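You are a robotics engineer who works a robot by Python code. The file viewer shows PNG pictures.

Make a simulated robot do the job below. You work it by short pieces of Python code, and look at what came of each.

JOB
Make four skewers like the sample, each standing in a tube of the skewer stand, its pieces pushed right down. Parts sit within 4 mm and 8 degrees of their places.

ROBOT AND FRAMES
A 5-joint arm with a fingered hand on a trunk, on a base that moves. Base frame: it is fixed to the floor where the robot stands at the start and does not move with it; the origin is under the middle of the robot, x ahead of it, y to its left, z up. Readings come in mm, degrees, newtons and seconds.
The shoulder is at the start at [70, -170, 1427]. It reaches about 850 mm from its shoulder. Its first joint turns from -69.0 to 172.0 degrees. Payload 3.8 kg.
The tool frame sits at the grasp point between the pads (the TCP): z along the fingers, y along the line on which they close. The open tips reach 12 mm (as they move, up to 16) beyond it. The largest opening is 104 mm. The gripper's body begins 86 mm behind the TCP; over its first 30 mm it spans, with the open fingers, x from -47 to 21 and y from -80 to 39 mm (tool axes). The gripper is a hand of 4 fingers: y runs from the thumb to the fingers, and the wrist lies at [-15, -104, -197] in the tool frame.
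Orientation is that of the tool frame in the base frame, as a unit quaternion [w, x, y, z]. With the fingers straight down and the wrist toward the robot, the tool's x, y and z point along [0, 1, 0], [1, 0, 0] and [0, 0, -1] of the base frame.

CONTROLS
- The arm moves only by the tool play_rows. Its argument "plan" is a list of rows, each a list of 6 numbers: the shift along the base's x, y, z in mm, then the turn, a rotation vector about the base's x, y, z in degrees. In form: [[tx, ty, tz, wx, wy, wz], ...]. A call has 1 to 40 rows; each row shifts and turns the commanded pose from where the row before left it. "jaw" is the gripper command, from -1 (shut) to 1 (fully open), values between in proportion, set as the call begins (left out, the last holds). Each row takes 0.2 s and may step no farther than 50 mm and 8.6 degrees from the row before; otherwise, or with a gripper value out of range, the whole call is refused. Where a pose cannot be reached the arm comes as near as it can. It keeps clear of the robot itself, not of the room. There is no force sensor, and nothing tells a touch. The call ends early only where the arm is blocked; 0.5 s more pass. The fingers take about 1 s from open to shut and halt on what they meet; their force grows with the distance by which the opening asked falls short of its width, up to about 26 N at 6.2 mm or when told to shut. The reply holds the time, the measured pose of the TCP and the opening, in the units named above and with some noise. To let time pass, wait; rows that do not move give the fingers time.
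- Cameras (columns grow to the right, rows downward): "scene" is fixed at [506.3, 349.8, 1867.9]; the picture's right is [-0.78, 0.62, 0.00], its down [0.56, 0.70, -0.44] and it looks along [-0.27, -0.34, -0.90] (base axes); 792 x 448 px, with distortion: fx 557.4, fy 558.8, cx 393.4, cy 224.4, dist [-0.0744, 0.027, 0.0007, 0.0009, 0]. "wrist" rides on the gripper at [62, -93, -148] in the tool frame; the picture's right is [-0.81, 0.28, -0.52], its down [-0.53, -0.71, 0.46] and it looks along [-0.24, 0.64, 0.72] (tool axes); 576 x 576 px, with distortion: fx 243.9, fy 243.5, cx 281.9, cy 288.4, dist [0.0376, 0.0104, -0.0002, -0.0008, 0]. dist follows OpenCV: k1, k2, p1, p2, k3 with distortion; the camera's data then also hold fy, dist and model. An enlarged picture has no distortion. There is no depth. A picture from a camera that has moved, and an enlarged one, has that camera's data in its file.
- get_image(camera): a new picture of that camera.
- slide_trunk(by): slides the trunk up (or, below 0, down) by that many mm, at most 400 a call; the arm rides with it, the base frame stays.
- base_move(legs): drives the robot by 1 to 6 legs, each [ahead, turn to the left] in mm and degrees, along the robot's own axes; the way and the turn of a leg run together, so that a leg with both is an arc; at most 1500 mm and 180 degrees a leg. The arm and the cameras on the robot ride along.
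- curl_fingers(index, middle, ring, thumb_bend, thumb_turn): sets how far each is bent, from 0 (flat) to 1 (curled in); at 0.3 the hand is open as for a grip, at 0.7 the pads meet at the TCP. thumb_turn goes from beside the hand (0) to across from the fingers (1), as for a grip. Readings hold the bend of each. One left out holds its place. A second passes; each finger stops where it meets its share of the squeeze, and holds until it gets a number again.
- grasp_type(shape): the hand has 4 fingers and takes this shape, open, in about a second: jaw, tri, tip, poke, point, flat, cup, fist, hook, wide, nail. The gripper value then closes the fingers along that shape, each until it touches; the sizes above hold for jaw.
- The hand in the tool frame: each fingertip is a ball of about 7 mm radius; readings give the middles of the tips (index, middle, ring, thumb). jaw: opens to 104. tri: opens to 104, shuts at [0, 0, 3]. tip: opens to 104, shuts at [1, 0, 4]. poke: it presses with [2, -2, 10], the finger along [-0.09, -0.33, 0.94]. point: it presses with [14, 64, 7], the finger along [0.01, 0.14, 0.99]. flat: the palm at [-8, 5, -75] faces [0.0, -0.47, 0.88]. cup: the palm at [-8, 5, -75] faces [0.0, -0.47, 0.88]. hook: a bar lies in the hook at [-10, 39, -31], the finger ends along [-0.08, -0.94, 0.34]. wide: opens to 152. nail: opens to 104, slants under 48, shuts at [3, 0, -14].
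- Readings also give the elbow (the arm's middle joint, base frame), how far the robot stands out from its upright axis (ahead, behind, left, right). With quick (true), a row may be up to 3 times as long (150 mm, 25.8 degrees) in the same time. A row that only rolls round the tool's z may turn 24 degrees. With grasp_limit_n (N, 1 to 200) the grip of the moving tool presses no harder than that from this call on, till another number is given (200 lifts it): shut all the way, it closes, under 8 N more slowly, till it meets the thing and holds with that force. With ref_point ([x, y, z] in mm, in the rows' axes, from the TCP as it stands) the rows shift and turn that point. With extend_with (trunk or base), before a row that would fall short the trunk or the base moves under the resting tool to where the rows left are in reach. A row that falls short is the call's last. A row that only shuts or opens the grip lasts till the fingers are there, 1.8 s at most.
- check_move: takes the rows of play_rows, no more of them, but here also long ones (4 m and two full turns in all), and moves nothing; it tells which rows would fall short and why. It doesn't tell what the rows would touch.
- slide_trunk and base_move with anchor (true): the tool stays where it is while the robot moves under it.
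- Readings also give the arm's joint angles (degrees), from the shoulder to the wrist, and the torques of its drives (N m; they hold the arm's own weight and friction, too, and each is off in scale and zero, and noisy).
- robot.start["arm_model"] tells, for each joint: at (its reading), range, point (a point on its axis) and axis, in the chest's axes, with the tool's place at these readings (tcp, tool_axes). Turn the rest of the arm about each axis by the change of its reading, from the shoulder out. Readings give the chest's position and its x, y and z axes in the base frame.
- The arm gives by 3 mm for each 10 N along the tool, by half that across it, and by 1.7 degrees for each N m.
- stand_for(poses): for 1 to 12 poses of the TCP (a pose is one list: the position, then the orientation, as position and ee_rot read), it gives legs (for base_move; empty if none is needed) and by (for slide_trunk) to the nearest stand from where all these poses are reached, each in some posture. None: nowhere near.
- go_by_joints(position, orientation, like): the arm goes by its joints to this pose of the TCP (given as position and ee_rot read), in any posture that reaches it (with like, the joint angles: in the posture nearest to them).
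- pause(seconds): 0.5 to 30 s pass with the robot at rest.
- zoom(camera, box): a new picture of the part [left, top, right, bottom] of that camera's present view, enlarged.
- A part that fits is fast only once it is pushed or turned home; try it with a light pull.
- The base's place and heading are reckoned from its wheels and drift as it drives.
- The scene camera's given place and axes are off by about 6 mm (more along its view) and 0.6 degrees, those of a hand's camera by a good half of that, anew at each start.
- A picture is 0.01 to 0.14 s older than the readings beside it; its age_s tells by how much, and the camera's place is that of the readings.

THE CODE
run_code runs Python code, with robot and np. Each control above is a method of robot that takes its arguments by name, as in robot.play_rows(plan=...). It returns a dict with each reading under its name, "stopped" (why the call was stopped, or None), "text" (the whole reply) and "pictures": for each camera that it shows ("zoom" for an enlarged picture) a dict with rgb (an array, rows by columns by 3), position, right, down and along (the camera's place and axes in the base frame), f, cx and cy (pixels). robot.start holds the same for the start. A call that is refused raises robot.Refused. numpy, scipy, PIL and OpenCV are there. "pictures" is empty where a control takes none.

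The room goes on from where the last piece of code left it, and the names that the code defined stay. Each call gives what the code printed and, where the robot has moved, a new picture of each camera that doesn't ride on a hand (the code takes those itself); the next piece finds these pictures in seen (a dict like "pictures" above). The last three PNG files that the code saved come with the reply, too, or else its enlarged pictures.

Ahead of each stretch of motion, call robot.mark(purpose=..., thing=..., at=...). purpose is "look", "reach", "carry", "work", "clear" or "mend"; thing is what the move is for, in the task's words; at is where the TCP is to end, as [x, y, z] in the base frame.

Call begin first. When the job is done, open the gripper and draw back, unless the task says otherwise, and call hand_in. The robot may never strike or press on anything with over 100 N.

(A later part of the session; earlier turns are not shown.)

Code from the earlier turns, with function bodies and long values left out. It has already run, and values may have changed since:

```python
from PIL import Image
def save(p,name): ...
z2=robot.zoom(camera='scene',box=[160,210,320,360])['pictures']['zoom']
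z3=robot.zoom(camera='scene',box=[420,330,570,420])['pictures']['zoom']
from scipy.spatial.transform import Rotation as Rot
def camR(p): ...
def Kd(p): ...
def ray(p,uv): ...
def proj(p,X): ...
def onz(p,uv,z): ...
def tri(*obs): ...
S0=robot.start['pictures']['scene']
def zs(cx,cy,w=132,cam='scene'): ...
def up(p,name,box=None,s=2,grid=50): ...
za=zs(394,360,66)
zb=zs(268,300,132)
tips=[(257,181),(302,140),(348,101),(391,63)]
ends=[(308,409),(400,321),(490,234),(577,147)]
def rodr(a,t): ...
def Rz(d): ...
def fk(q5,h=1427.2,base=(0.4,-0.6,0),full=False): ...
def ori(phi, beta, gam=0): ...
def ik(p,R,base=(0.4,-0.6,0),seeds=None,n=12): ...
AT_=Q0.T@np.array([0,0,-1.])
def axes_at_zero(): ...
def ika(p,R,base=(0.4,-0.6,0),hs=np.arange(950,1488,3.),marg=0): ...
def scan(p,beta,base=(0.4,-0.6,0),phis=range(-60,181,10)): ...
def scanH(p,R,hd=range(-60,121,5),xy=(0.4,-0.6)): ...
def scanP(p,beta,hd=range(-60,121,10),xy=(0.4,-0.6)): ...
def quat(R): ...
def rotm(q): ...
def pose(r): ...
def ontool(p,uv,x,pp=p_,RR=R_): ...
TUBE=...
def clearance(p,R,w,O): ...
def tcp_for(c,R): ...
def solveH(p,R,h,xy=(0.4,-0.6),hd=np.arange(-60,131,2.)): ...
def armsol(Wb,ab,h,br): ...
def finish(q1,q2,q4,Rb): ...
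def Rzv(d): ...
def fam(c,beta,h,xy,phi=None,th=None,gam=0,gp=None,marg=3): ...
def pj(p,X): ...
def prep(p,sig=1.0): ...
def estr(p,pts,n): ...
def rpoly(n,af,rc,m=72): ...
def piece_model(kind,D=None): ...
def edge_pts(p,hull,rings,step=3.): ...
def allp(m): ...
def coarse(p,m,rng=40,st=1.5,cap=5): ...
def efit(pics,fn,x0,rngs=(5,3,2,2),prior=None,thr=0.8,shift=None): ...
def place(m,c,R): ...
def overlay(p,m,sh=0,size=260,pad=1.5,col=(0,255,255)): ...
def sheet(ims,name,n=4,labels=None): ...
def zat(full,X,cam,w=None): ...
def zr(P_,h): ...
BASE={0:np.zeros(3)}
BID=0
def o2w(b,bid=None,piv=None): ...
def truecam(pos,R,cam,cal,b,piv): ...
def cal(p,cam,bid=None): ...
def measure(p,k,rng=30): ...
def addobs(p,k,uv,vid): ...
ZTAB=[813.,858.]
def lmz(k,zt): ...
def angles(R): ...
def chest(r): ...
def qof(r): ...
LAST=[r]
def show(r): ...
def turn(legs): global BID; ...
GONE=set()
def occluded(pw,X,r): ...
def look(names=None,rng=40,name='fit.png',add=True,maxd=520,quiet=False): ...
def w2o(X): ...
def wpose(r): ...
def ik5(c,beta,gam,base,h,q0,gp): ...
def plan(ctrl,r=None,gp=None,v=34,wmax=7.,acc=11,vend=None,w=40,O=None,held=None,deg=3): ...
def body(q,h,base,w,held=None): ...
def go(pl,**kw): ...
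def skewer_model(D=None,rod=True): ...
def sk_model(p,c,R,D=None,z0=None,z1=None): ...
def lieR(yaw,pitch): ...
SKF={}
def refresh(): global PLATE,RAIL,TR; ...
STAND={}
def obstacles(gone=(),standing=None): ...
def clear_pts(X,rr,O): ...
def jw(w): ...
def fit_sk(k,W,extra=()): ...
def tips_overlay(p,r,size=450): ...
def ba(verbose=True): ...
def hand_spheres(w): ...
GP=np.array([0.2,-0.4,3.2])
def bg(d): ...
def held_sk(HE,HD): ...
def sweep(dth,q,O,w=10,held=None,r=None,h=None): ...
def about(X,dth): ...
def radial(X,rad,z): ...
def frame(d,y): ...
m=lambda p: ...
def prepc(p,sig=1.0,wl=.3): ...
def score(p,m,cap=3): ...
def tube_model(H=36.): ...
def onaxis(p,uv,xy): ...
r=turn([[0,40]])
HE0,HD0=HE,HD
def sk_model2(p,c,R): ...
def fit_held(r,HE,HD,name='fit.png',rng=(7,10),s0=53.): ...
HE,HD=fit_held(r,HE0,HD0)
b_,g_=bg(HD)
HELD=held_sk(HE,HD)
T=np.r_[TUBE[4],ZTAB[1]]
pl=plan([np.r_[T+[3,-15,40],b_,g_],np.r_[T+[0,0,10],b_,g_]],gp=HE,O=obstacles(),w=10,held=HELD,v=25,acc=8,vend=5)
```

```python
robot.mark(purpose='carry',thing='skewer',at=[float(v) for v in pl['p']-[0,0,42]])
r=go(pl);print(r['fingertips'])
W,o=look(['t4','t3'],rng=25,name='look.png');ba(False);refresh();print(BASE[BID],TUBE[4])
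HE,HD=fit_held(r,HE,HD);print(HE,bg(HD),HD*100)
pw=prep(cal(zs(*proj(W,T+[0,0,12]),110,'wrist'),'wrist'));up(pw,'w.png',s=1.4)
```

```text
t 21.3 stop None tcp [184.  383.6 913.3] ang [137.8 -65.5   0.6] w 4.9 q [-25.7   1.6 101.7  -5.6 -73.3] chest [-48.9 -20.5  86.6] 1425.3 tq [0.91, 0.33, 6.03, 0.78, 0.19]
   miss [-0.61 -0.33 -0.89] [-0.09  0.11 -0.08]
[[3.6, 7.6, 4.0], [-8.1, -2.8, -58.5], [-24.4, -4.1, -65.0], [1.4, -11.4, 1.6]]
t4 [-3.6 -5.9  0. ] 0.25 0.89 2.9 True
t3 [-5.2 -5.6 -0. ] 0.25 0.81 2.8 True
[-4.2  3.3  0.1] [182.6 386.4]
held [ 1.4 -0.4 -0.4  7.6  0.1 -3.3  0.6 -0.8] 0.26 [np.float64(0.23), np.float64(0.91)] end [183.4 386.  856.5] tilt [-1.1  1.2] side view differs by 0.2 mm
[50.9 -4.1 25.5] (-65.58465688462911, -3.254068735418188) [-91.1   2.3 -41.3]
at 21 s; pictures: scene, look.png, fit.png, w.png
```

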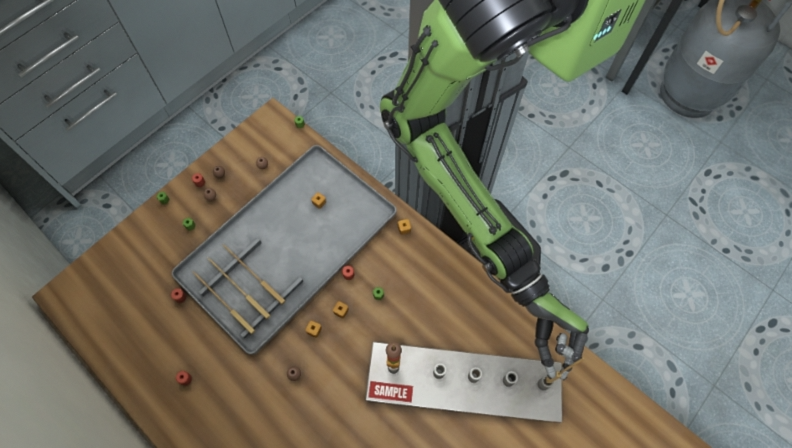

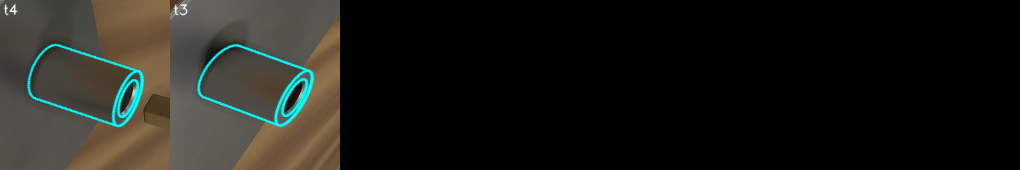

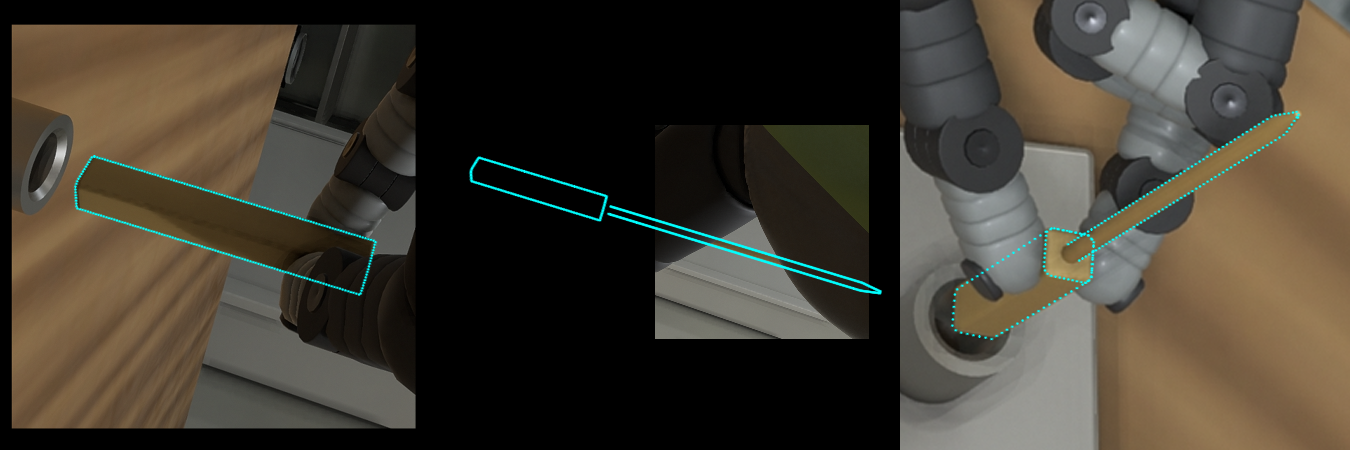

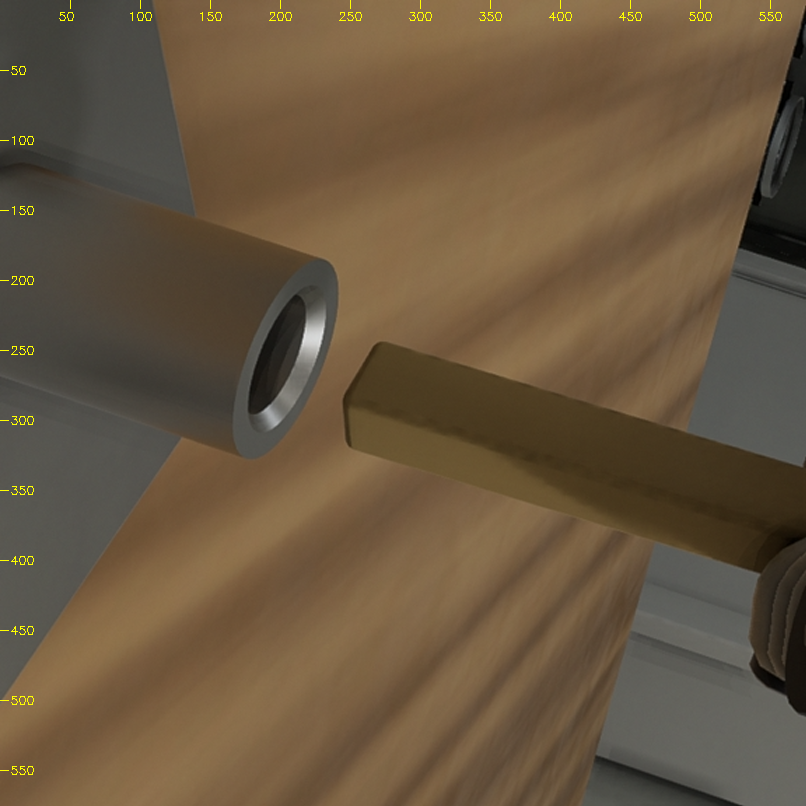

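```python
b_,g_=bg(HD);T=np.r_[TUBE[4],ZTAB[1]]
pl=plan([np.r_[T+[0,0,4],b_,g_],np.r_[T+[0,0,0],b_,g_],np.r_[T+[0,0,-12],b_,g_],np.r_[T+[0,0,-33],b_,g_]],gp=HE,O=obstacles(),w=10,v=7,acc=2.5,vend=2.5)
r=go(pl);print(r['fingertips'])
P_,R_=wpose(r);print('end',P_+R_@HE)
W=cal(robot.get_image(camera='wrist')['pictures']['wrist'],'wrist')
pw=prep(cal(zs(*proj(W,T+[0,0,12]),130,'wrist'),'wrist'));ps=prep(cal(zs(*proj(S0,T+[0,0,60]),132),'scene'))
m=sk_model2(ps,np.r_[T[:2],814.4],Rz(138))
sheet([pw['rgb'],overlay(ps,m,size=576,pad=1.5)],'fit.png',2)
```

```text
rows 9 ikerr 0.00 jmarg 25 end q [-23.    1.6  90.2   4.4 -72. ] ang [134.  -65.6  -3.3] clear (14.7, 'tube4', 3, 60, 51.9) | every row is in reach
t 23.4 stop None tcp [183.6 381.  873.7] ang [134.2 -65.9  -3. ] w 4.9 q [-23.    1.5  90.3   4.5 -72.6] chest [-48.9 -20.6  86.6] 1425.3 tq [0.58, 0.4, 5.85, 0.84, 0.2]
   miss [-0.69 -1.88  1.79] [ 0.16 -0.34  0.12]
[[3.6, 7.6, 4.0], [-8.1, -2.8, -58.5], [-24.4, -4.1, -65.0], [1.4, -11.4, 1.6]]
end [182.3 384.7 816.8]
at 23 s; pictures: scene, fit.png
```

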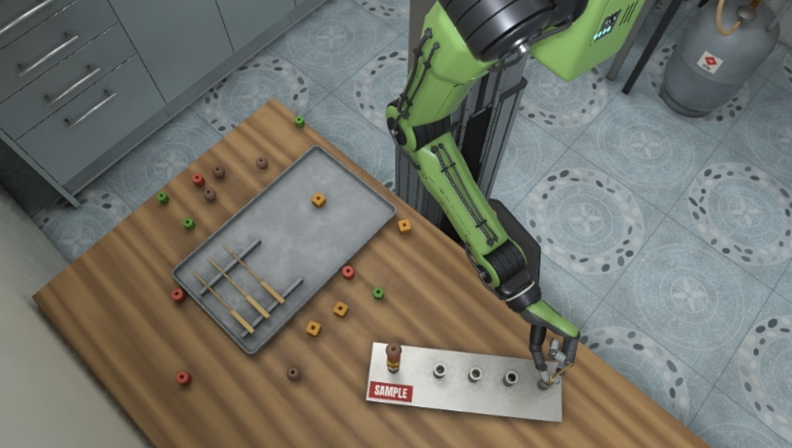

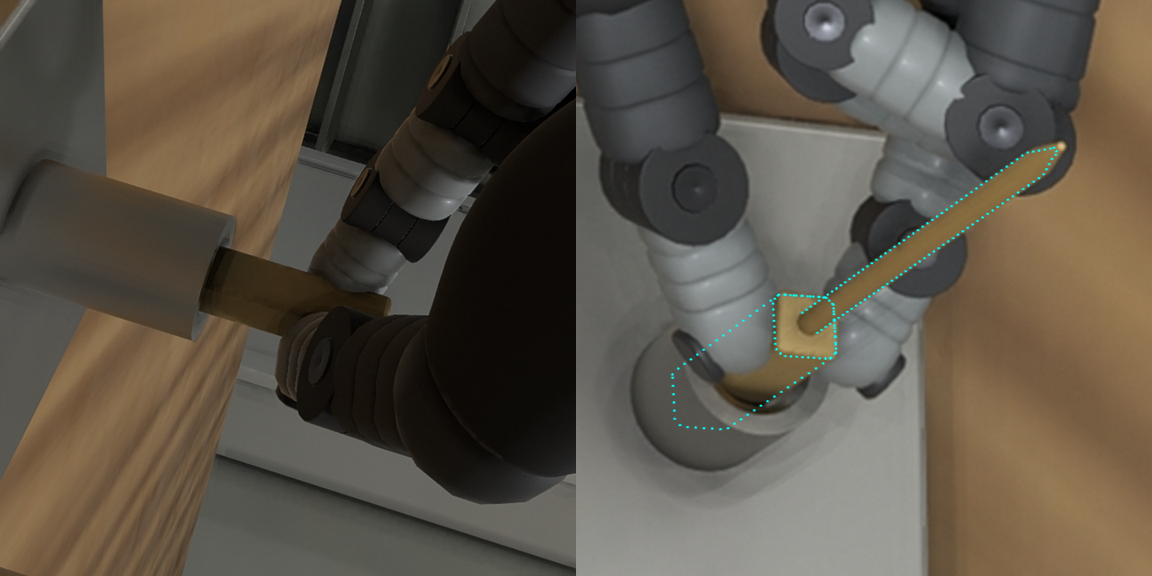

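```python
robot.mark(purpose='clear',thing='skewer',at=[float(v) for v in w2o([230,230,930])])
r=show(robot.play_rows(plan=[[0,0,0,0,0,0]],jaw=jw(26)));print(r['fingertips'])
STAND[4]=0
# refit the lying skewers with the present calibration
def refit_lying(k):
    x0=SKF[k][:5].copy();cal(z2,'scene',0);cal(zb,'scene',0);prep(z2);prep(zb);pics=[z2,zb]
    E=onz(zb,ends[::-1][k-1],ZTAB[0]+26.6);T=onz(z2,tips[::-1][k-1],ZTAB[0]+22.2);x0=np.r_[E[:2],np.degrees(np.arctan2(*(T-E)[[1,0]]))]
    x,e_,ok=efit(pics,lambda x,j:sk_model(pics[j],np.r_[x[:2],ZTAB[0]+22.2],lieR(x[2],0)),x0,rngs=(3,2,2));SKF[k][:5]=np.r_[x[:2],ZTAB[0]+22.2,x[2],0];return SKF[k][:5]
for k in (2,3,4):print(refit_lying(k))
refresh()
def skgrip(k): x=SKF[k];return x[:3]+lieR(x[3],0)[:,2]*53
base,h=chest(r);g=skgrip(2);F=fam(w2o(g),25,h,base[:2],phi=SKF[2][3]+90-BASE[BID][2]);print(F);dth=F[0][1]-base[2]
P_,R_=wpose(r);c0=P_+R_@GP;ph=angles(R_)[0];lean=Rz(ph+90)@np.array([1.,0,0])
e=radial(about(g,-dth+6),385,935);print(c0,e)
pl=plan([np.r_[c0+lean*45+[0,0,12],-65,0],np.r_[c0+lean*95+[15,-25,60],-50,0],np.r_[e+[-40,20,0],-10,0],np.r_[e,10,0]],O=obstacles(),w=26,v=34,wmax=8.,acc=9)
print(sweep(dth,pl['q'],obstacles(),w=26))
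ps=prep(cal(zs(*proj(S0,T+[0,0,90]),132),'scene'));m=sk_model2(ps,np.r_[T[:2],814.4],Rz(138));sheet([overlay(ps,m,size=576,pad=1.5)],'fit.png',1)
```

```text
t 24.9 stop None tcp [183.6 380.8 873.7] ang [134.  -66.   -3.1] w 25.4 q [-23.    1.5  90.4   4.4 -72.6] chest [-48.9 -20.6  86.6] 1425.3 tq [1.14, -0.19, 5.71, 0.84, 0.16]
[[-0.3, 19.8, 3.8], [-8.6, -4.1, -49.0], [-24.9, -7.0, -56.3], [0.8, -21.0, 4.0]]
[471.7 -40.9 823.5 -80.4   0. ]
[511.1 -34.3 823.5 -80.5   0. ]
[550.5 -27.8 823.5 -80.5   0. ]
[(np.float64(9.41), np.float64(52.45), array([-37.4,  44.4,  77.2,  -0.8,  91.4]))]
[180.7 386.5 872.2] [273.1 187.2 935. ]
rows 23 ikerr 0.00 jmarg 3 end q [-62.9  72.6 116.9  -6.5  61.1] ang [106.4  10.    0. ] clear (6.1, 'hdl4', 3, 0, 52.7) | would fall short: row 3, 4, 10, 18, 19, 20, 21 (row 3: the arm would meet the robot's body; short by 24.0 mm and 3.0 degrees; another posture of the arm reaches the last pose; with extend_with the robot looks for a place from which the rows are in reach)
(29.8, 'rod0', 13, -8)
at 25 s; pictures: scene, fit.png
```

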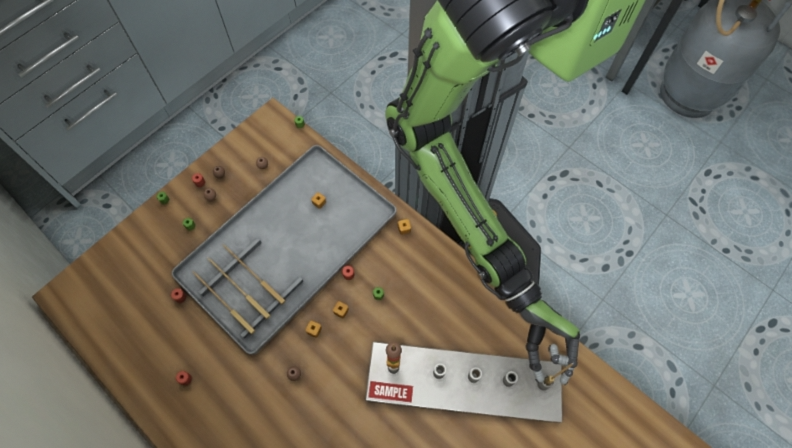

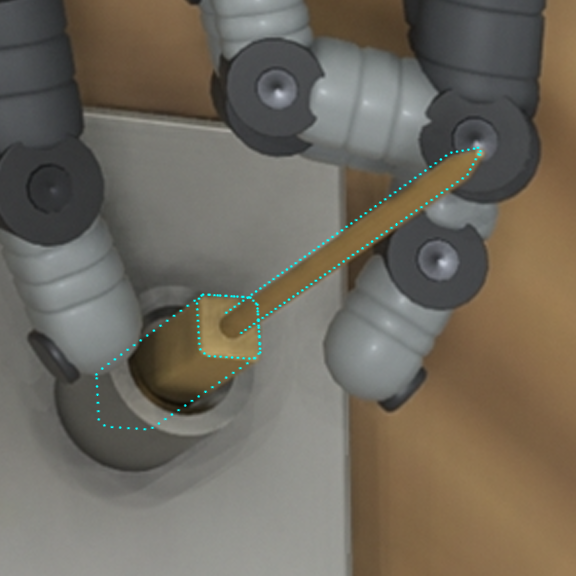

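```python
e=radial(about(g,-dth+18),385,930)
pl=plan([np.r_[c0+lean*22+[0,0,14],-65,0],np.r_[c0+lean*40+[10,-22,40],-62,0],np.r_[e,-45,0]],O=obstacles(),w=26,v=34,wmax=8.,acc=9)
sw=sweep(dth,pl['q'],obstacles(),w=26);print(e,sw)
if pl['ok'] and sw[0]>25 and pl['cl'][0]>4:
    robot.mark(purpose='clear',thing='skewer',at=[float(v) for v in pl['p']])
    r=go(pl)
    robot.mark(purpose='reach',thing='skewer',at=[float(v) for v in w2o(g)])
    r=turn([[0,round(dth-.7,1)]]);W,o=look(rng=60,name='look.png');ba();refresh()
    pl=plan([np.r_[(wpose(r)[0]+g)/2*[1,1,0]+[0,0,945],-5],np.r_[g+[-10,15,105],25],np.r_[g+[0,0,40],25]],O=obstacles(),w=22,wmax=8.)
```

```text
rows 9 ikerr 0.00 jmarg 18 end q [-48.   24.4 122.  -17.3 -39.4] ang [137.2 -45.    0. ] clear (6.1, 'hdl4', 3, 0, 52.7) | every row is in reach
[223.4 250.6 930. ] (71.0, 'stack0', 3, -16)
t 27.2 stop None tcp [227.6 246.9 931.2] ang [136.9 -45.3  -0.1] w 25.3 q [-47.8  24.2 121.8 -17.2 -39.6] chest [-48.9 -20.6  86.6] 1425.3 tq [-3.29, 3.48, 5.34, 0.76, 0.2]
   miss [ 1.09  1.54 -1.2 ] [ 0.24 -0.14 -0.1 ]
t 29.2 stop None tcp [333.   38.6 930.5] ang [101.6 -44.9  -0.2] w 25.3 q [-47.8  24.4 121.8 -17.3 -39.2] chest [-49.1 -21.1  51.5] 1425.3 tq [-2.89, 2.47, 5.66, 0.61, 0.11]
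r3 [ -7.1 -15.2  -0.6] 0.25 1.0 4.1 True
g3 [ -6.8 -14.8  -0.8] 0.25 1.0 4.5 True
o1 [ -7.4 -13.2  -0.8] 0.29 0.99 4.1 True
o2 [ -7.4 -12.3  -0.1] 0.5 1.0 3.9 False
b4 [ -7.  -10.1  -0.2] 0.24 0.86 2.7 True
t1 [ -4.5 -11.1   0.1] 0.24 0.88 3.0 True
t2 [ -4.  -10.5   0.2] 0.24 0.82 2.9 True
t3 [-3.6 -9.7  0.1] 0.2 0.84 3.0 True
scene [-0.57  5.47  1.08 -0.38 -0.07 -0.03] [2.69 2.75 2.28 0.13 0.13 0.11]
wrist [-1.8  -0.84 -1.8   0.07  0.11  0.12] [0.37 0.32 0.41 0.07 0.07 0.05]
z [801.1  847.95] [0.34 0.35]
base {1: array([-1.16,  1.14,  0.35]), 2: array([-4.4 ,  3.82,  0.04]), 3: array([-0.87,  1.7 ,  0.26])}
n 63 rms 0.13 [('scene', 'F', 1, 0.57), ('wrist', 'F', 1, 0.42), ('scene', 'F', 1, 0.25), ('wrist', 6, 't3', 0.2), ('wrist', 8, 't3', 0.2), ('wrist', 'F', 1, 0.18)]
rows 24 ikerr 0.00 jmarg 11 end q [-43.5  52.6  84.7   0.4  94.4] ang [16.8 25.   0. ] clear (31.6, 'sk2', 0, 60, 54.9) | would fall short: row 18 (row 18: the arm can't take that pose from this posture; short by 9.0 mm and 4.0 degrees; another posture of the arm reaches the last pose; with extend_with the robot looks for a place from which the rows are in reach)
at 29 s; pictures: scene, look.png
```

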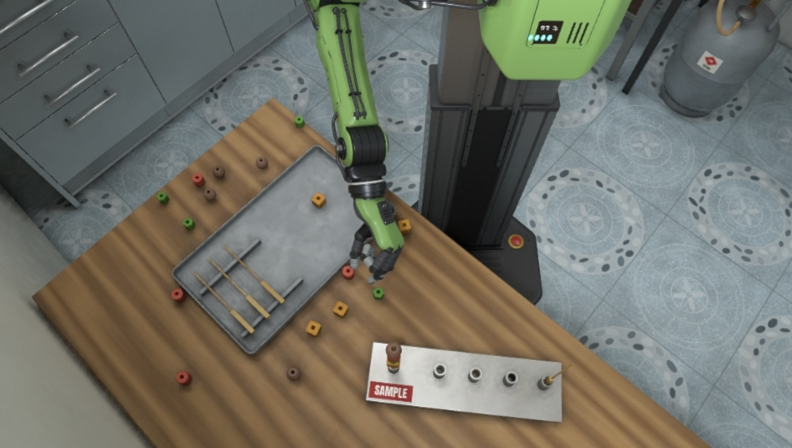

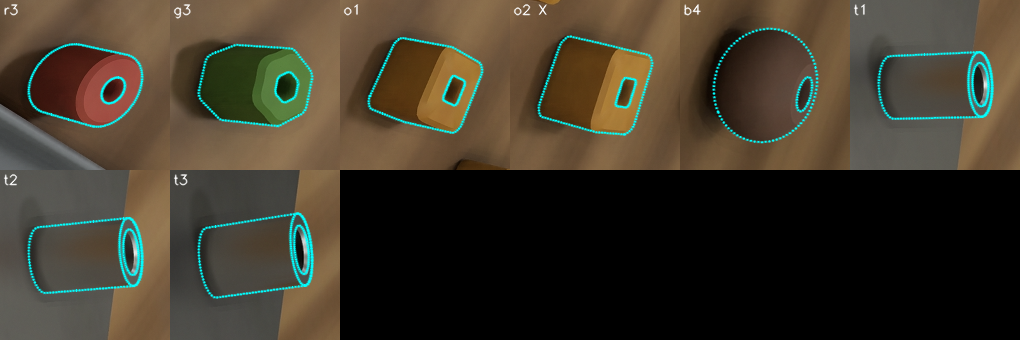

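```python
for k in (2,3,4):refit_lying(k)
g=skgrip(2);c0=wpose(r)[0]
for mid,b in (((c0+g)/2*[1,1,0]+[15,15,925],-5),((c0+g)/2*[1,1,0]+[25,30,915],0)):
    pl=plan([np.r_[mid,b],np.r_[g+[-5,15,80],25],np.r_[g+[0,0,40],25]],O=obstacles(),w=22,wmax=8.)
    if pl['ok']:break
if pl['ok'] and pl['cl'][0]>20:
    r=go(pl,jaw=jw(22));print(r['fingertips']);W,o=look(rng=25,name='look.png');ba(False);refresh();cal(W,'wrist');refit_lying(2);sheet(fit_sk(2,W),'fit.png',3)
```

```text
rows 22 ikerr 0.00 jmarg 17 end q [-43.5  52.6  84.7   0.3  94.4] ang [16.7 25.   0. ] clear (31.4, 'sk2', 0, 60, 54.8) | every row is in reach
t 34.0 stop None tcp [480.7 -97.9 866.5] ang [16.5 25.   0.2] w 22.0 q [-43.8  52.6  85.2   0.   94.5] chest [-48.8 -20.9  51.5] 1425.3 tq [-0.7, 8.46, 2.43, 0.2, 0.09]
   miss [-1.42  0.75  0.38] [-0.04  0.22  0.16]
[[-0.1, 18.0, 3.7], [-8.3, -4.1, -47.5], [-25.1, -6.6, -54.8], [0.0, -18.7, 3.3]]
o1 [-8.4  0.9 -1.1] 0.27 1.0 3.8 True
o2 [-8.2  0.5 -1.1] 0.25 1.0 3.9 True
r4 [-7.6 -1.1 -0.7] 0.25 1.0 4.1 True
b4 [-8.2 -0.4 -0.5] 0.24 0.98 2.6 True
2 [471.9 -40.9 822.9 -80.4  -0.3] 0.26350388538839664 [np.float64(1.0), np.float64(0.66), np.float64(0.18), np.float64(0.46)]
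at 34 s; pictures: scene, look.png, fit.png
```

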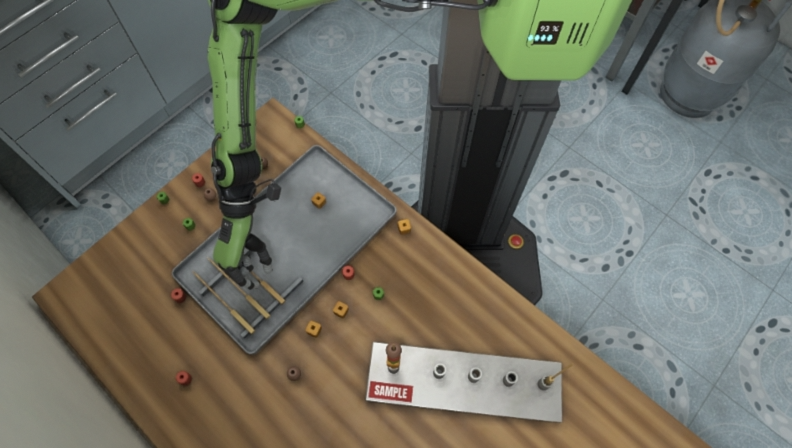

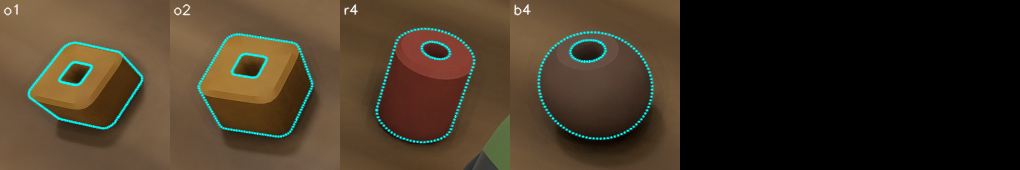

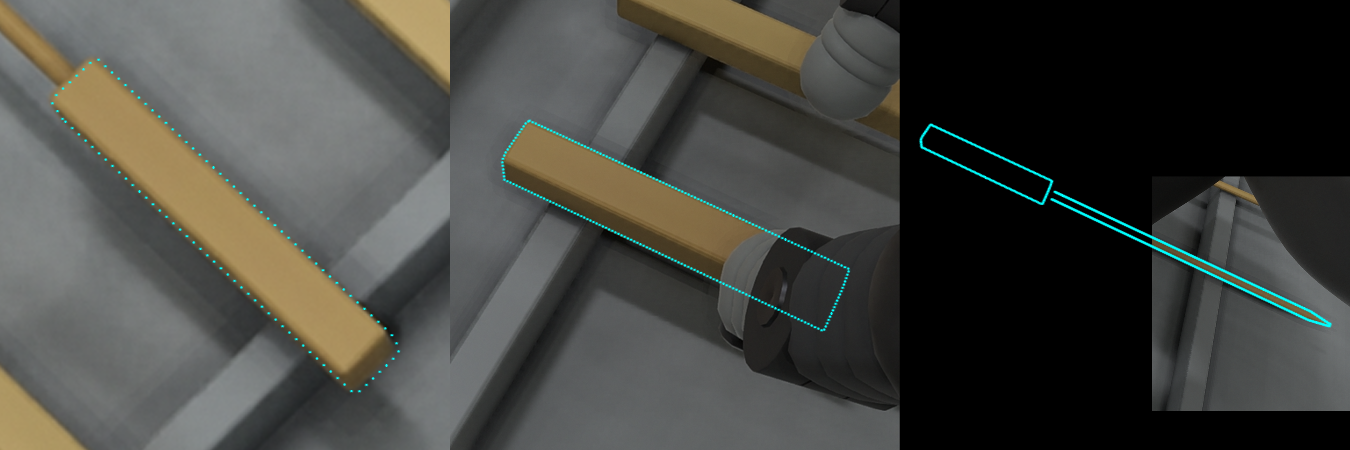

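```python
S0K=50.
def skgrip(k): x=SKF[k];return x[:3]+lieR(x[3],0)[:,2]*S0K
def grab_sk(k,beta=25):
    global HE,HD,HELD,g
    g=skgrip(k);t=g+[.7,.5,0.]
    pl=plan([np.r_[t+[0,0,20],beta],np.r_[t,beta]],O=obstacles(['sk%d'%k]),w=22,vend=6)
    robot.mark(purpose='reach',thing='skewer',at=[float(v) for v in pl['p']])
    r=go(pl);P_,R_=wpose(r);f=np.array(r['fingertips']);d=P_+R_@(f[0]+f[3])/2-g;print('off',d)
    if abs(d[2])>2 or np.linalg.norm(d)>3.5: return r
    r=show(robot.play_rows(plan=[[0,0,0,0,0,0]],jaw=-1,grasp_limit_n=10));print(r['fingertips'])
    W=cal(robot.get_image(camera='wrist')['pictures']['wrist'],'wrist');P_,R_=wpose(r)
    ps=prep(cal(zs(*proj(S0,P_),100),'scene'));pw=prep(cal(zs(*proj(W,P_),130,'wrist'),'wrist'))
    sheet([tips_overlay(ps,r,600),tips_overlay(pw,r,600)],'fit.png',2)
    x=SKF[k];HE=R_.T@(x[:3]-P_);HD=R_.T@lieR(x[3],0)[:,2];HELD=held_sk(HE,HD);GONE.add('sk%d'%k);print(HE,bg(HD));return r
r=grab_sk(2)
```

```text
rows 5 ikerr 0.00 jmarg 22 end q [-36.4  43.1  79.1  -3.9  90.7] ang [ 7.7 25.   0. ] clear (2.8, 'sk3', 0, 60, 14.2) | every row is in reach
t 36.0 stop None tcp [482.8 -95.2 826.1] ang [ 7.4 24.9  0.2] w 22.0 q [-36.7  43.3  79.4  -4.1  90.8] chest [-48.8 -20.8  51.5] 1425.3 tq [-1.51, 8.87, 2.86, 0.29, 0.17]
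   miss [ 1.16 -0.95  0.38] [-0.13  0.15 -0.03]
off [ 1.9 -0.5  0. ]
t 37.7 stop None tcp [483.2 -95.3 826.2] ang [ 7.4 24.9  0.2] w 8.4 q [-36.6  43.3  79.4  -4.1  90.8] chest [-48.8 -20.8  51.5] 1425.3 tq [-1.0, 8.15, 2.63, 0.33, 0.12]
[[0.5, 9.2, 3.4], [-8.1, -4.5, -52.9], [-26.0, -6.3, -61.3], [0.4, -10.0, 1.8]]
[46.1 -4.2 25. ] (-65.03606527667576, -4.439944922498364)
at 38 s; pictures: scene, fit.png
```

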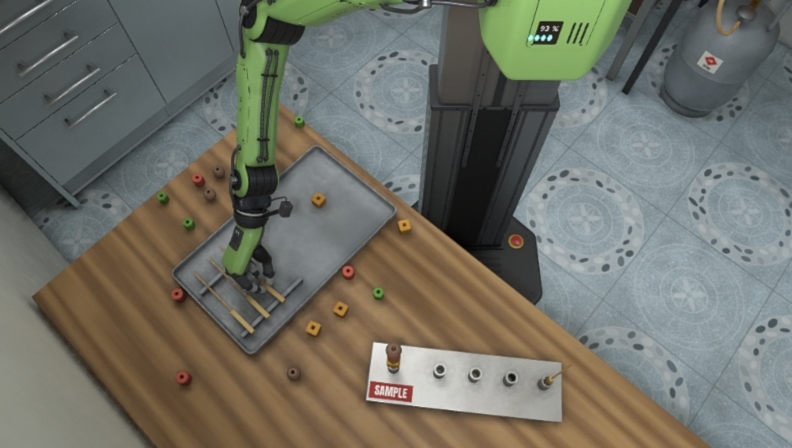

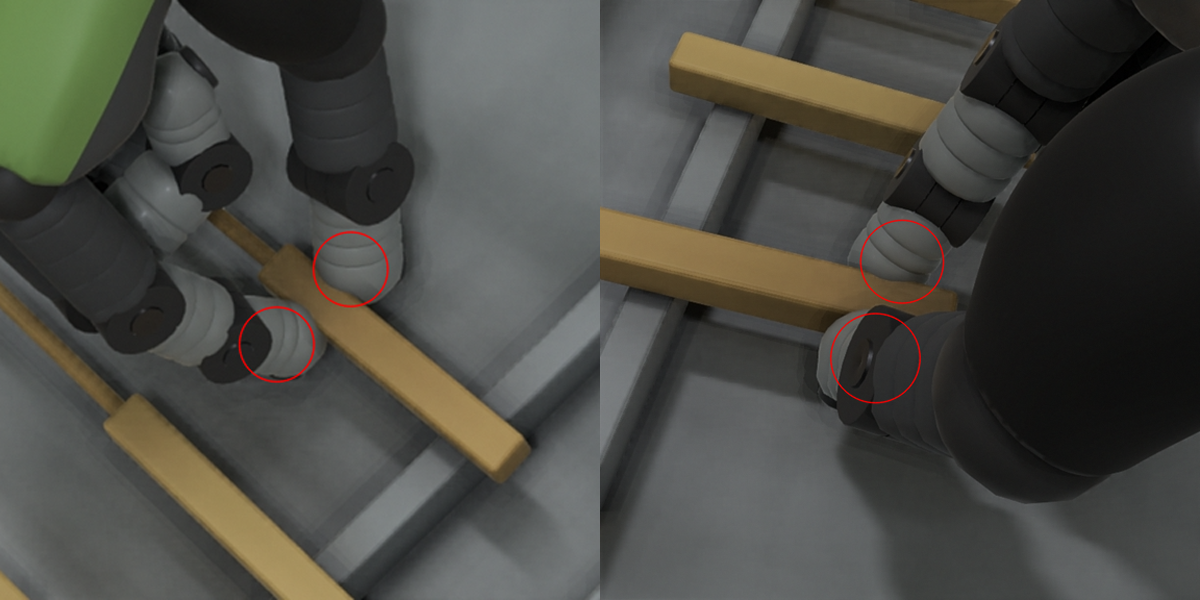

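```python
def first_ok(cands,minc=0,**kw):
    for c in cands:
        pl=plan(c,**kw)
        if pl['ok'] and (pl['cl'] is None or pl['cl'][0]>=minc): return pl
    raise RuntimeError('no plan')
def carry_sk(tube):
    global r
    r=LAST[0];base,h=chest(r);P_,R_=wpose(r);gpk=HE+HD*S0K;c0=P_+R_@gpk;b0=angles(R_)[1];b_=bg(HD)[0]
    F=fam(w2o([*TUBE[tube],866]),b_,h,base[:2],phi=136-BASE[BID][2]);print(F);dth=F[0][1]-base[2]
    C=[]
    for extra,rad in ((8,392),(4,385),(12,385),(0,375)):
        e=radial(about([*TUBE[tube],0],-dth-extra),rad,945)
        C.append([np.r_[c0+[0,0,50],b0,0],np.r_[c0+[-10,25,120],5,0],np.r_[e+[30,-25,10],-45,0],np.r_[e,b_,0]])
    pl=first_ok(C,gp=gpk,O=obstacles(),w=10,held=HELD,v=34,wmax=8.,acc=9,minc=-1)
    sw=sweep(dth,pl['q'],obstacles(),held=HELD);print('sweep',sw);assert sw[0]>25
    robot.mark(purpose='carry',thing='skewer',at=[float(v) for v in w2o([*TUBE[tube],866])])
    r=go(pl);r=turn([[0,round(dth+.7,1)]]);print(r['fingertips'])
    look(['t%d'%k for k in (1,2,3,4) if k not in STAND],rng=60,name='look.png');ba(False);refresh();print(BASE[BID])
carry_sk(3)
HE,HD=fit_held(r,HE,HD,s0=S0K);print(HE,bg(HD))
```

```text
[(np.float64(135.83), np.float64(84.46), array([-27.8,   7.4,  92.1,   6. , -67.4]))]
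rows 28 ikerr 1.25 jmarg 13 end q [-48.1  20.5 113.9   5.7 -60. ] ang [112.5 -65.   -0. ] clear (-0.4, 'rail', 30, 0, 14.6) | every row is in reach
rows 31 ikerr 5.34 jmarg 14 end q [-45.5   9.6 115.5   0.5 -67.2] ang [106.4 -65.   -0. ] clear (-0.4, 'rail', 30, 0, 14.6) | would fall short: row 7 (row 7: the arm can't take that pose from this posture; short by 18.0 mm and 7.0 degrees; no clear posture reaches the last pose from here; with extend_with the robot looks for a place from which the rows are in reach)
rows 27 ikerr 0.00 jmarg 6 end q [-52.3  28.9 111.6  13.7 -56.1] ang [119.1 -65.   -0. ] clear (-0.4, 'rail', 30, 0, 14.6) | every row is in reach
sweep (66.8, 'stack0', 3, 20)
t 39.8 stop None tcp [477.8 -85.3 892. ] ang [25.9 17.  -0.2] w 8.0 q [-48.1  60.   94.7  -8.   90.2] chest [-48.9 -20.9  51.5] 1425.3 tq [0.07, 7.69, 1.88, 0.29, 0.09]
   miss [ 148.68 -112.71  -55.38] [ 27.45  85.86 -75.16]
t 42.0 stop None tcp [422.9 219.7 891. ] ang [60.  17.1 -0.2] w 8.0 q [-48.1  60.   94.7  -8.   90.2] chest [-48.6 -21.2  85.5] 1425.3 tq [-0.45, 8.37, 2.28, 0.29, 0.17]
[[0.5, 9.2, 3.4], [-7.8, -4.0, -58.5], [-25.1, -5.5, -66.0], [0.4, -10.0, 1.8]]
t1 [ 8.5 -0.7  0.6] 0.25 0.72 2.1 True
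t2 [ 9.5 -2.1  0.5] 0.23 0.78 1.9 True
t3 [10.6 -2.6  0.6] 0.23 0.79 2.2 True
[-0.8  0.5  0.3]
held [-0.2  0.6 -0.8 -1.4 -0.6  2.9  3.4  0.8] 0.2 [np.float64(0.1), np.float64(0.42)] end [375.  245.8 880.6] tilt [ 51.  -24.8] side view differs by 0.8 mm
[45.7 -2.9 24.9] (-64.30636890140964, -8.682711637757272)
at 42 s; pictures: scene, look.png, fit.png
```

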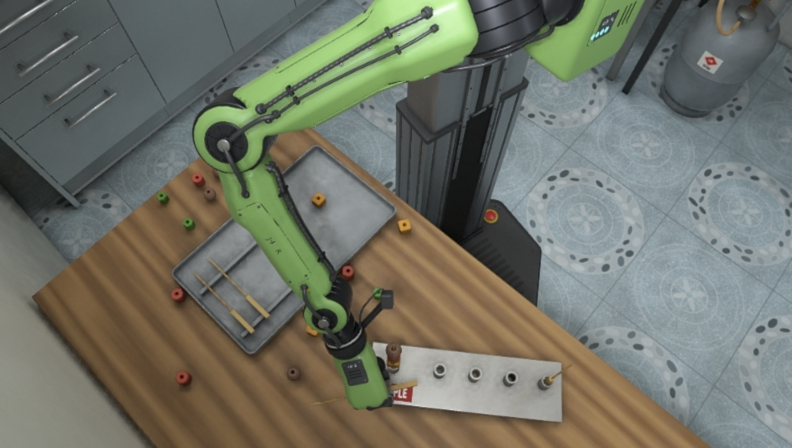

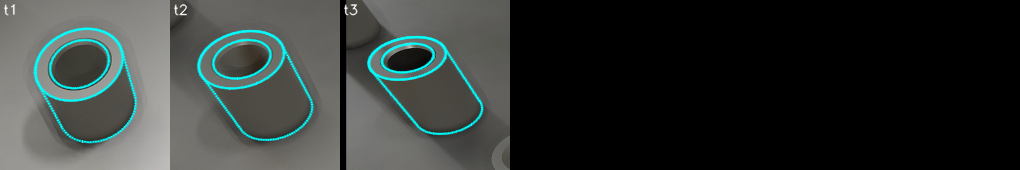

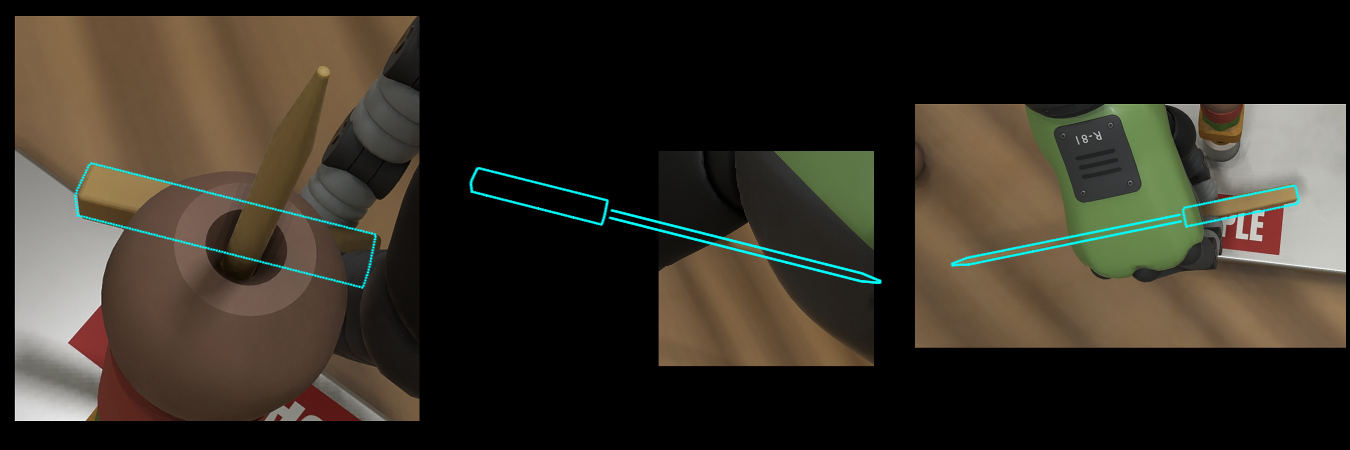

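```python
print(r['text'])
base,h=chest(r);print('now',sweep(0,qof(r),obstacles(),held=held_sk(HE,HD)),'back',sweep(-34,qof(r),obstacles(),held=held_sk(HE,HD)))
za2=zs(394,360,66);z32=robot.zoom(camera='scene',box=[420,330,570,420])['pictures']['zoom']
Image.fromarray(np.vstack([np.hstack([za['rgb'],za2['rgb']]),np.hstack([z3['rgb'],z32['rgb']])])).save('cmp.png')
W=cal(robot.get_image(camera='wrist')['pictures']['wrist'],'wrist');up(W,'w.png',s=1.4)
p=zs(372,345,132);up(p,'z.png',s=1.4)
```

```text
time: 42.0
position: [422.9, 219.7, 891.0]
ee_rot: [-0.143, 0.256, 0.955, 0.04]
gripper_width: 8.0
shape: tip
bend: [0.69, 1.0, 1.0, 0.67, 1.0]
fingertips: [[0.5, 9.2, 3.4], [-7.8, -4.0, -58.5], [-25.1, -5.5, -66.0], [0.4, -10.0, 1.8]]
joint angles: [-48.1, 60.0, 0.0, 94.7, 0.0, -8.0, 90.2]
joint torques: [-0.45, 8.37, 0.01, 2.28, 0.02, 0.29, 0.17]
elbow: [412.1, -94.7, 1292.5]
trunk travel left (down, up): [-878.0, 62.0]
robot x, y, heading: [-45.8, -23.0, 85.5]
stands out: [311.0, 272.0, 309.0, 544.0]
chest position: [-48.6, -21.2, 1425.3]
chest axes: [[0.0778, 0.997, 0.0004], [-0.997, 0.0778, 0.0004], [0.0004, -0.0004, 1.0]]
now (1.8, 'stack0', 5, 0) back (1.8, 'stack0', 5, 0)
at 42 s; pictures: cmp.png, w.png, z.png
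```

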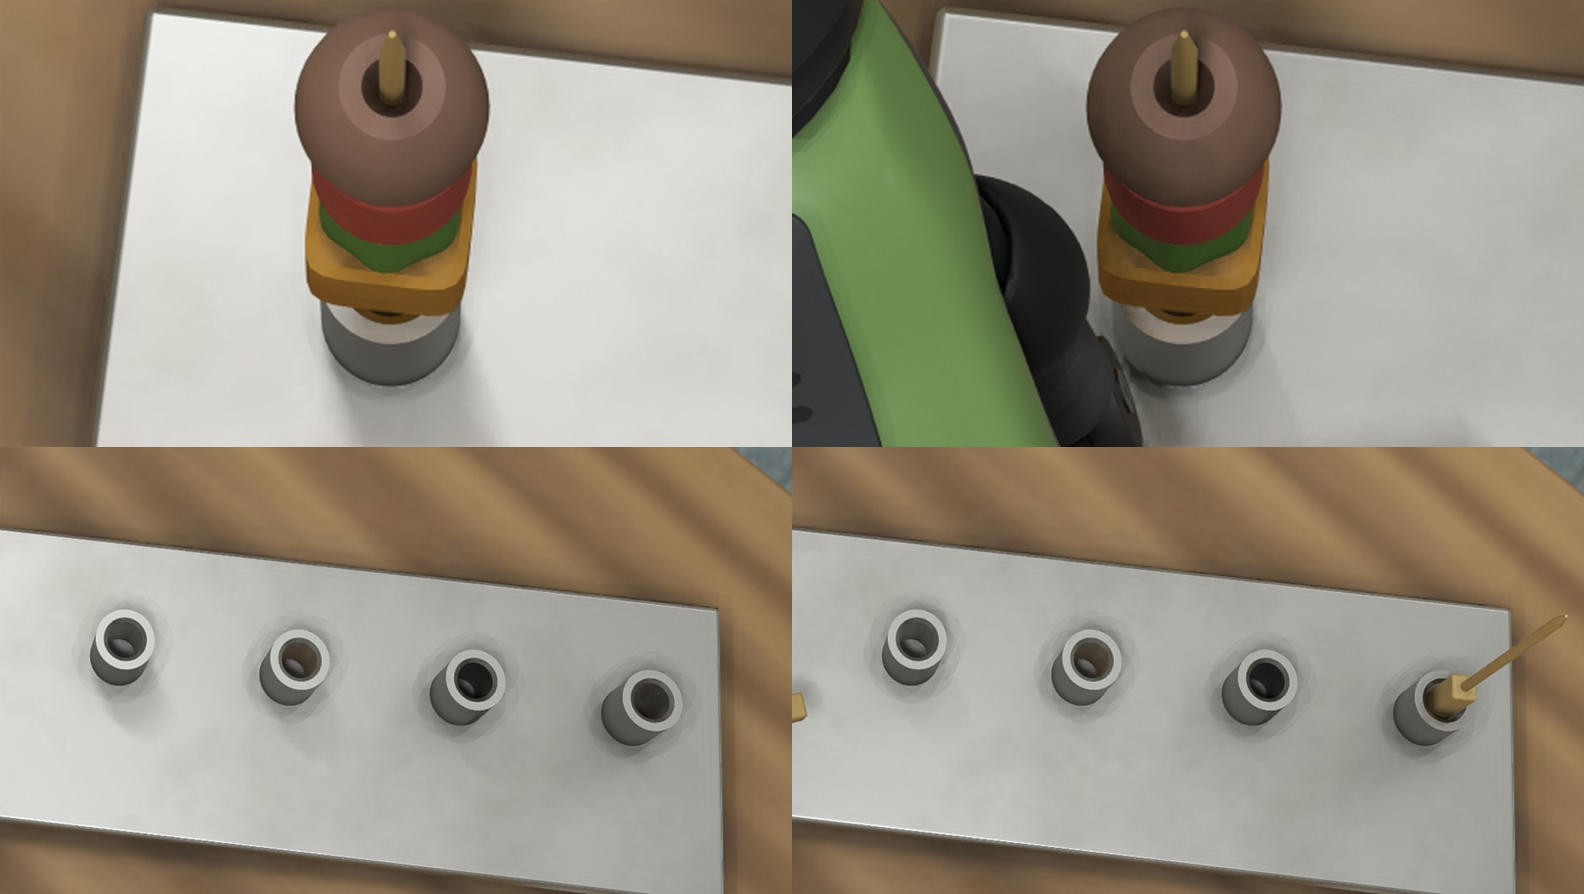

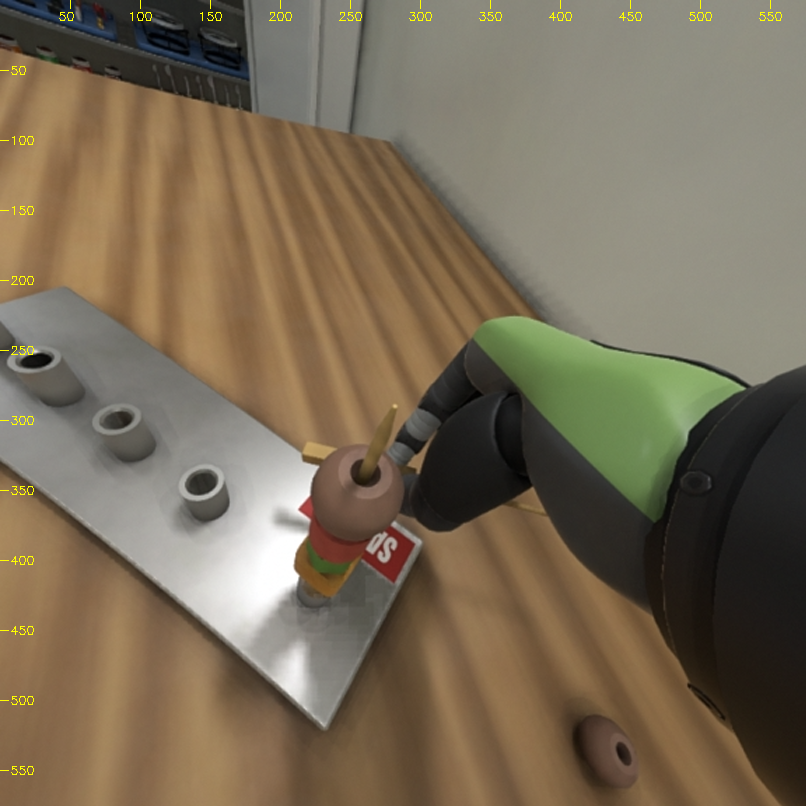

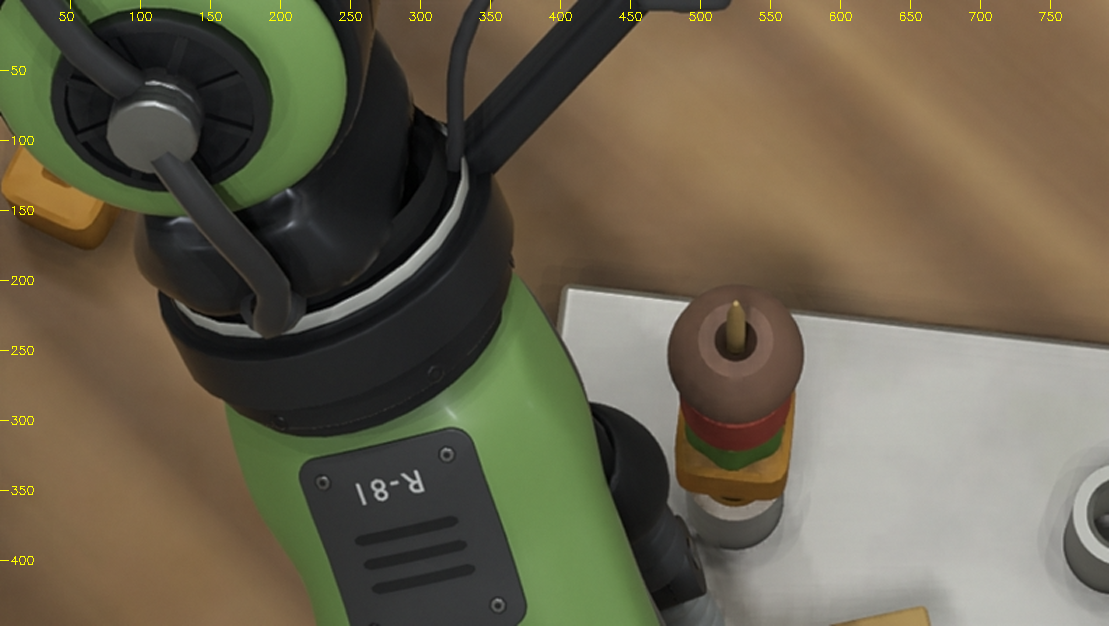

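```python
def ck(rows):
    c=robot.check_move(plan=[[float(v) for v in w] for w in rows]);return 'every row' in c['text'],c
def cmd_pose(r):
    "the commanded pose, from the fingertips that check_move tells"
    F=np.mean([np.array(ck([[d,d,d,0,0,0]])[1]['fingertips at the last pose, as now bent (base frame)'])-d for d in np.arange(-.45,.5,.1)],0)
    f=np.array(r['fingertips']);Rr,_=Rot.align_vectors(F-F.mean(0),f-f.mean(0));R=Rr.as_matrix();return F.mean(0)-R@f.mean(0),R,F
pc,Rc,F=cmd_pose(r);p0,R0_=pose(r)
with np.printoptions(precision=2):
    print(pc-p0,np.degrees(Rot.from_matrix(Rc@R0_.T).as_rotvec()),F-(p0+np.array(r['fingertips'])@R0_.T))
    pf,Rf,pts=fk(qof(r),h,base,True);print('fk-meas',pf-p0,np.degrees(Rot.from_matrix(Rf@R0_.T).as_rotvec()))
e=np.cross(pts[2]-pts[1],pts[3]-pts[2]);e/=np.linalg.norm(e);a=Rf@AT_;n=np.cross(a,e)
for ang in (-5,-3,-2,-1.5,-1,-.5,.5,1,1.5,2,3,5):
    Rr=rodr(n,np.radians(ang));d=pts[3]+Rr@(pf-pts[3])-pf;ok,c=ck([np.r_[d,n*ang]]);print(ang,ok,c['text'][:150] if not ok else '')
```

```text
[-1.29  0.68  0.76] [ 0.05 -0.08  1.25] [[-1.63  0.69  1.37]
 [-0.74  1.54  0.28]
 [-1.11  1.13  0.9 ]
 [-0.91  0.4   0.53]]
fk-meas [-2.1   0.31  0.87] [-0.08 -0.05 -0.  ]
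-5 False would fall short: row 1 (row 1: the arm can't take that pose from this posture; short by 17.0 mm and 5.0 degrees; no clear posture reaches the last po
-3 False would fall short: row 1 (row 1: the arm can't take that pose from this posture; short by 10.0 mm and 3.0 degrees; no clear posture reaches the last po
-2 False would fall short: row 1 (row 1: the arm can't take that pose from this posture; short by 6.0 mm and 2.0 degrees; no clear posture reaches the last pos
-1.5 False would fall short: row 1 (row 1: the arm can't take that pose from this posture; short by 4.0 mm and 1.0 degrees; no clear posture reaches the last pos
-1 True 
-0.5 True 
0.5 True 
1 True 
1.5 False would fall short: row 1 (row 1: the arm can't take that pose from this posture; short by 4.0 mm and 1.0 degrees; no clear posture reaches the last pos
2 False would fall short: row 1 (row 1: the arm can't take that pose from this posture; short by 6.0 mm and 2.0 degrees; no clear posture reaches the last pos
3 False would fall short: row 1 (row 1: the arm can't take that pose from this posture; short by 10.0 mm and 3.0 degrees; no clear posture reaches the last po
5 False would fall short: row 1 (row 1: the arm can't take that pose from this posture; short by 17.0 mm and 5.0 degrees; no clear posture reaches the last po
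at 42 s; pictures: scene
```

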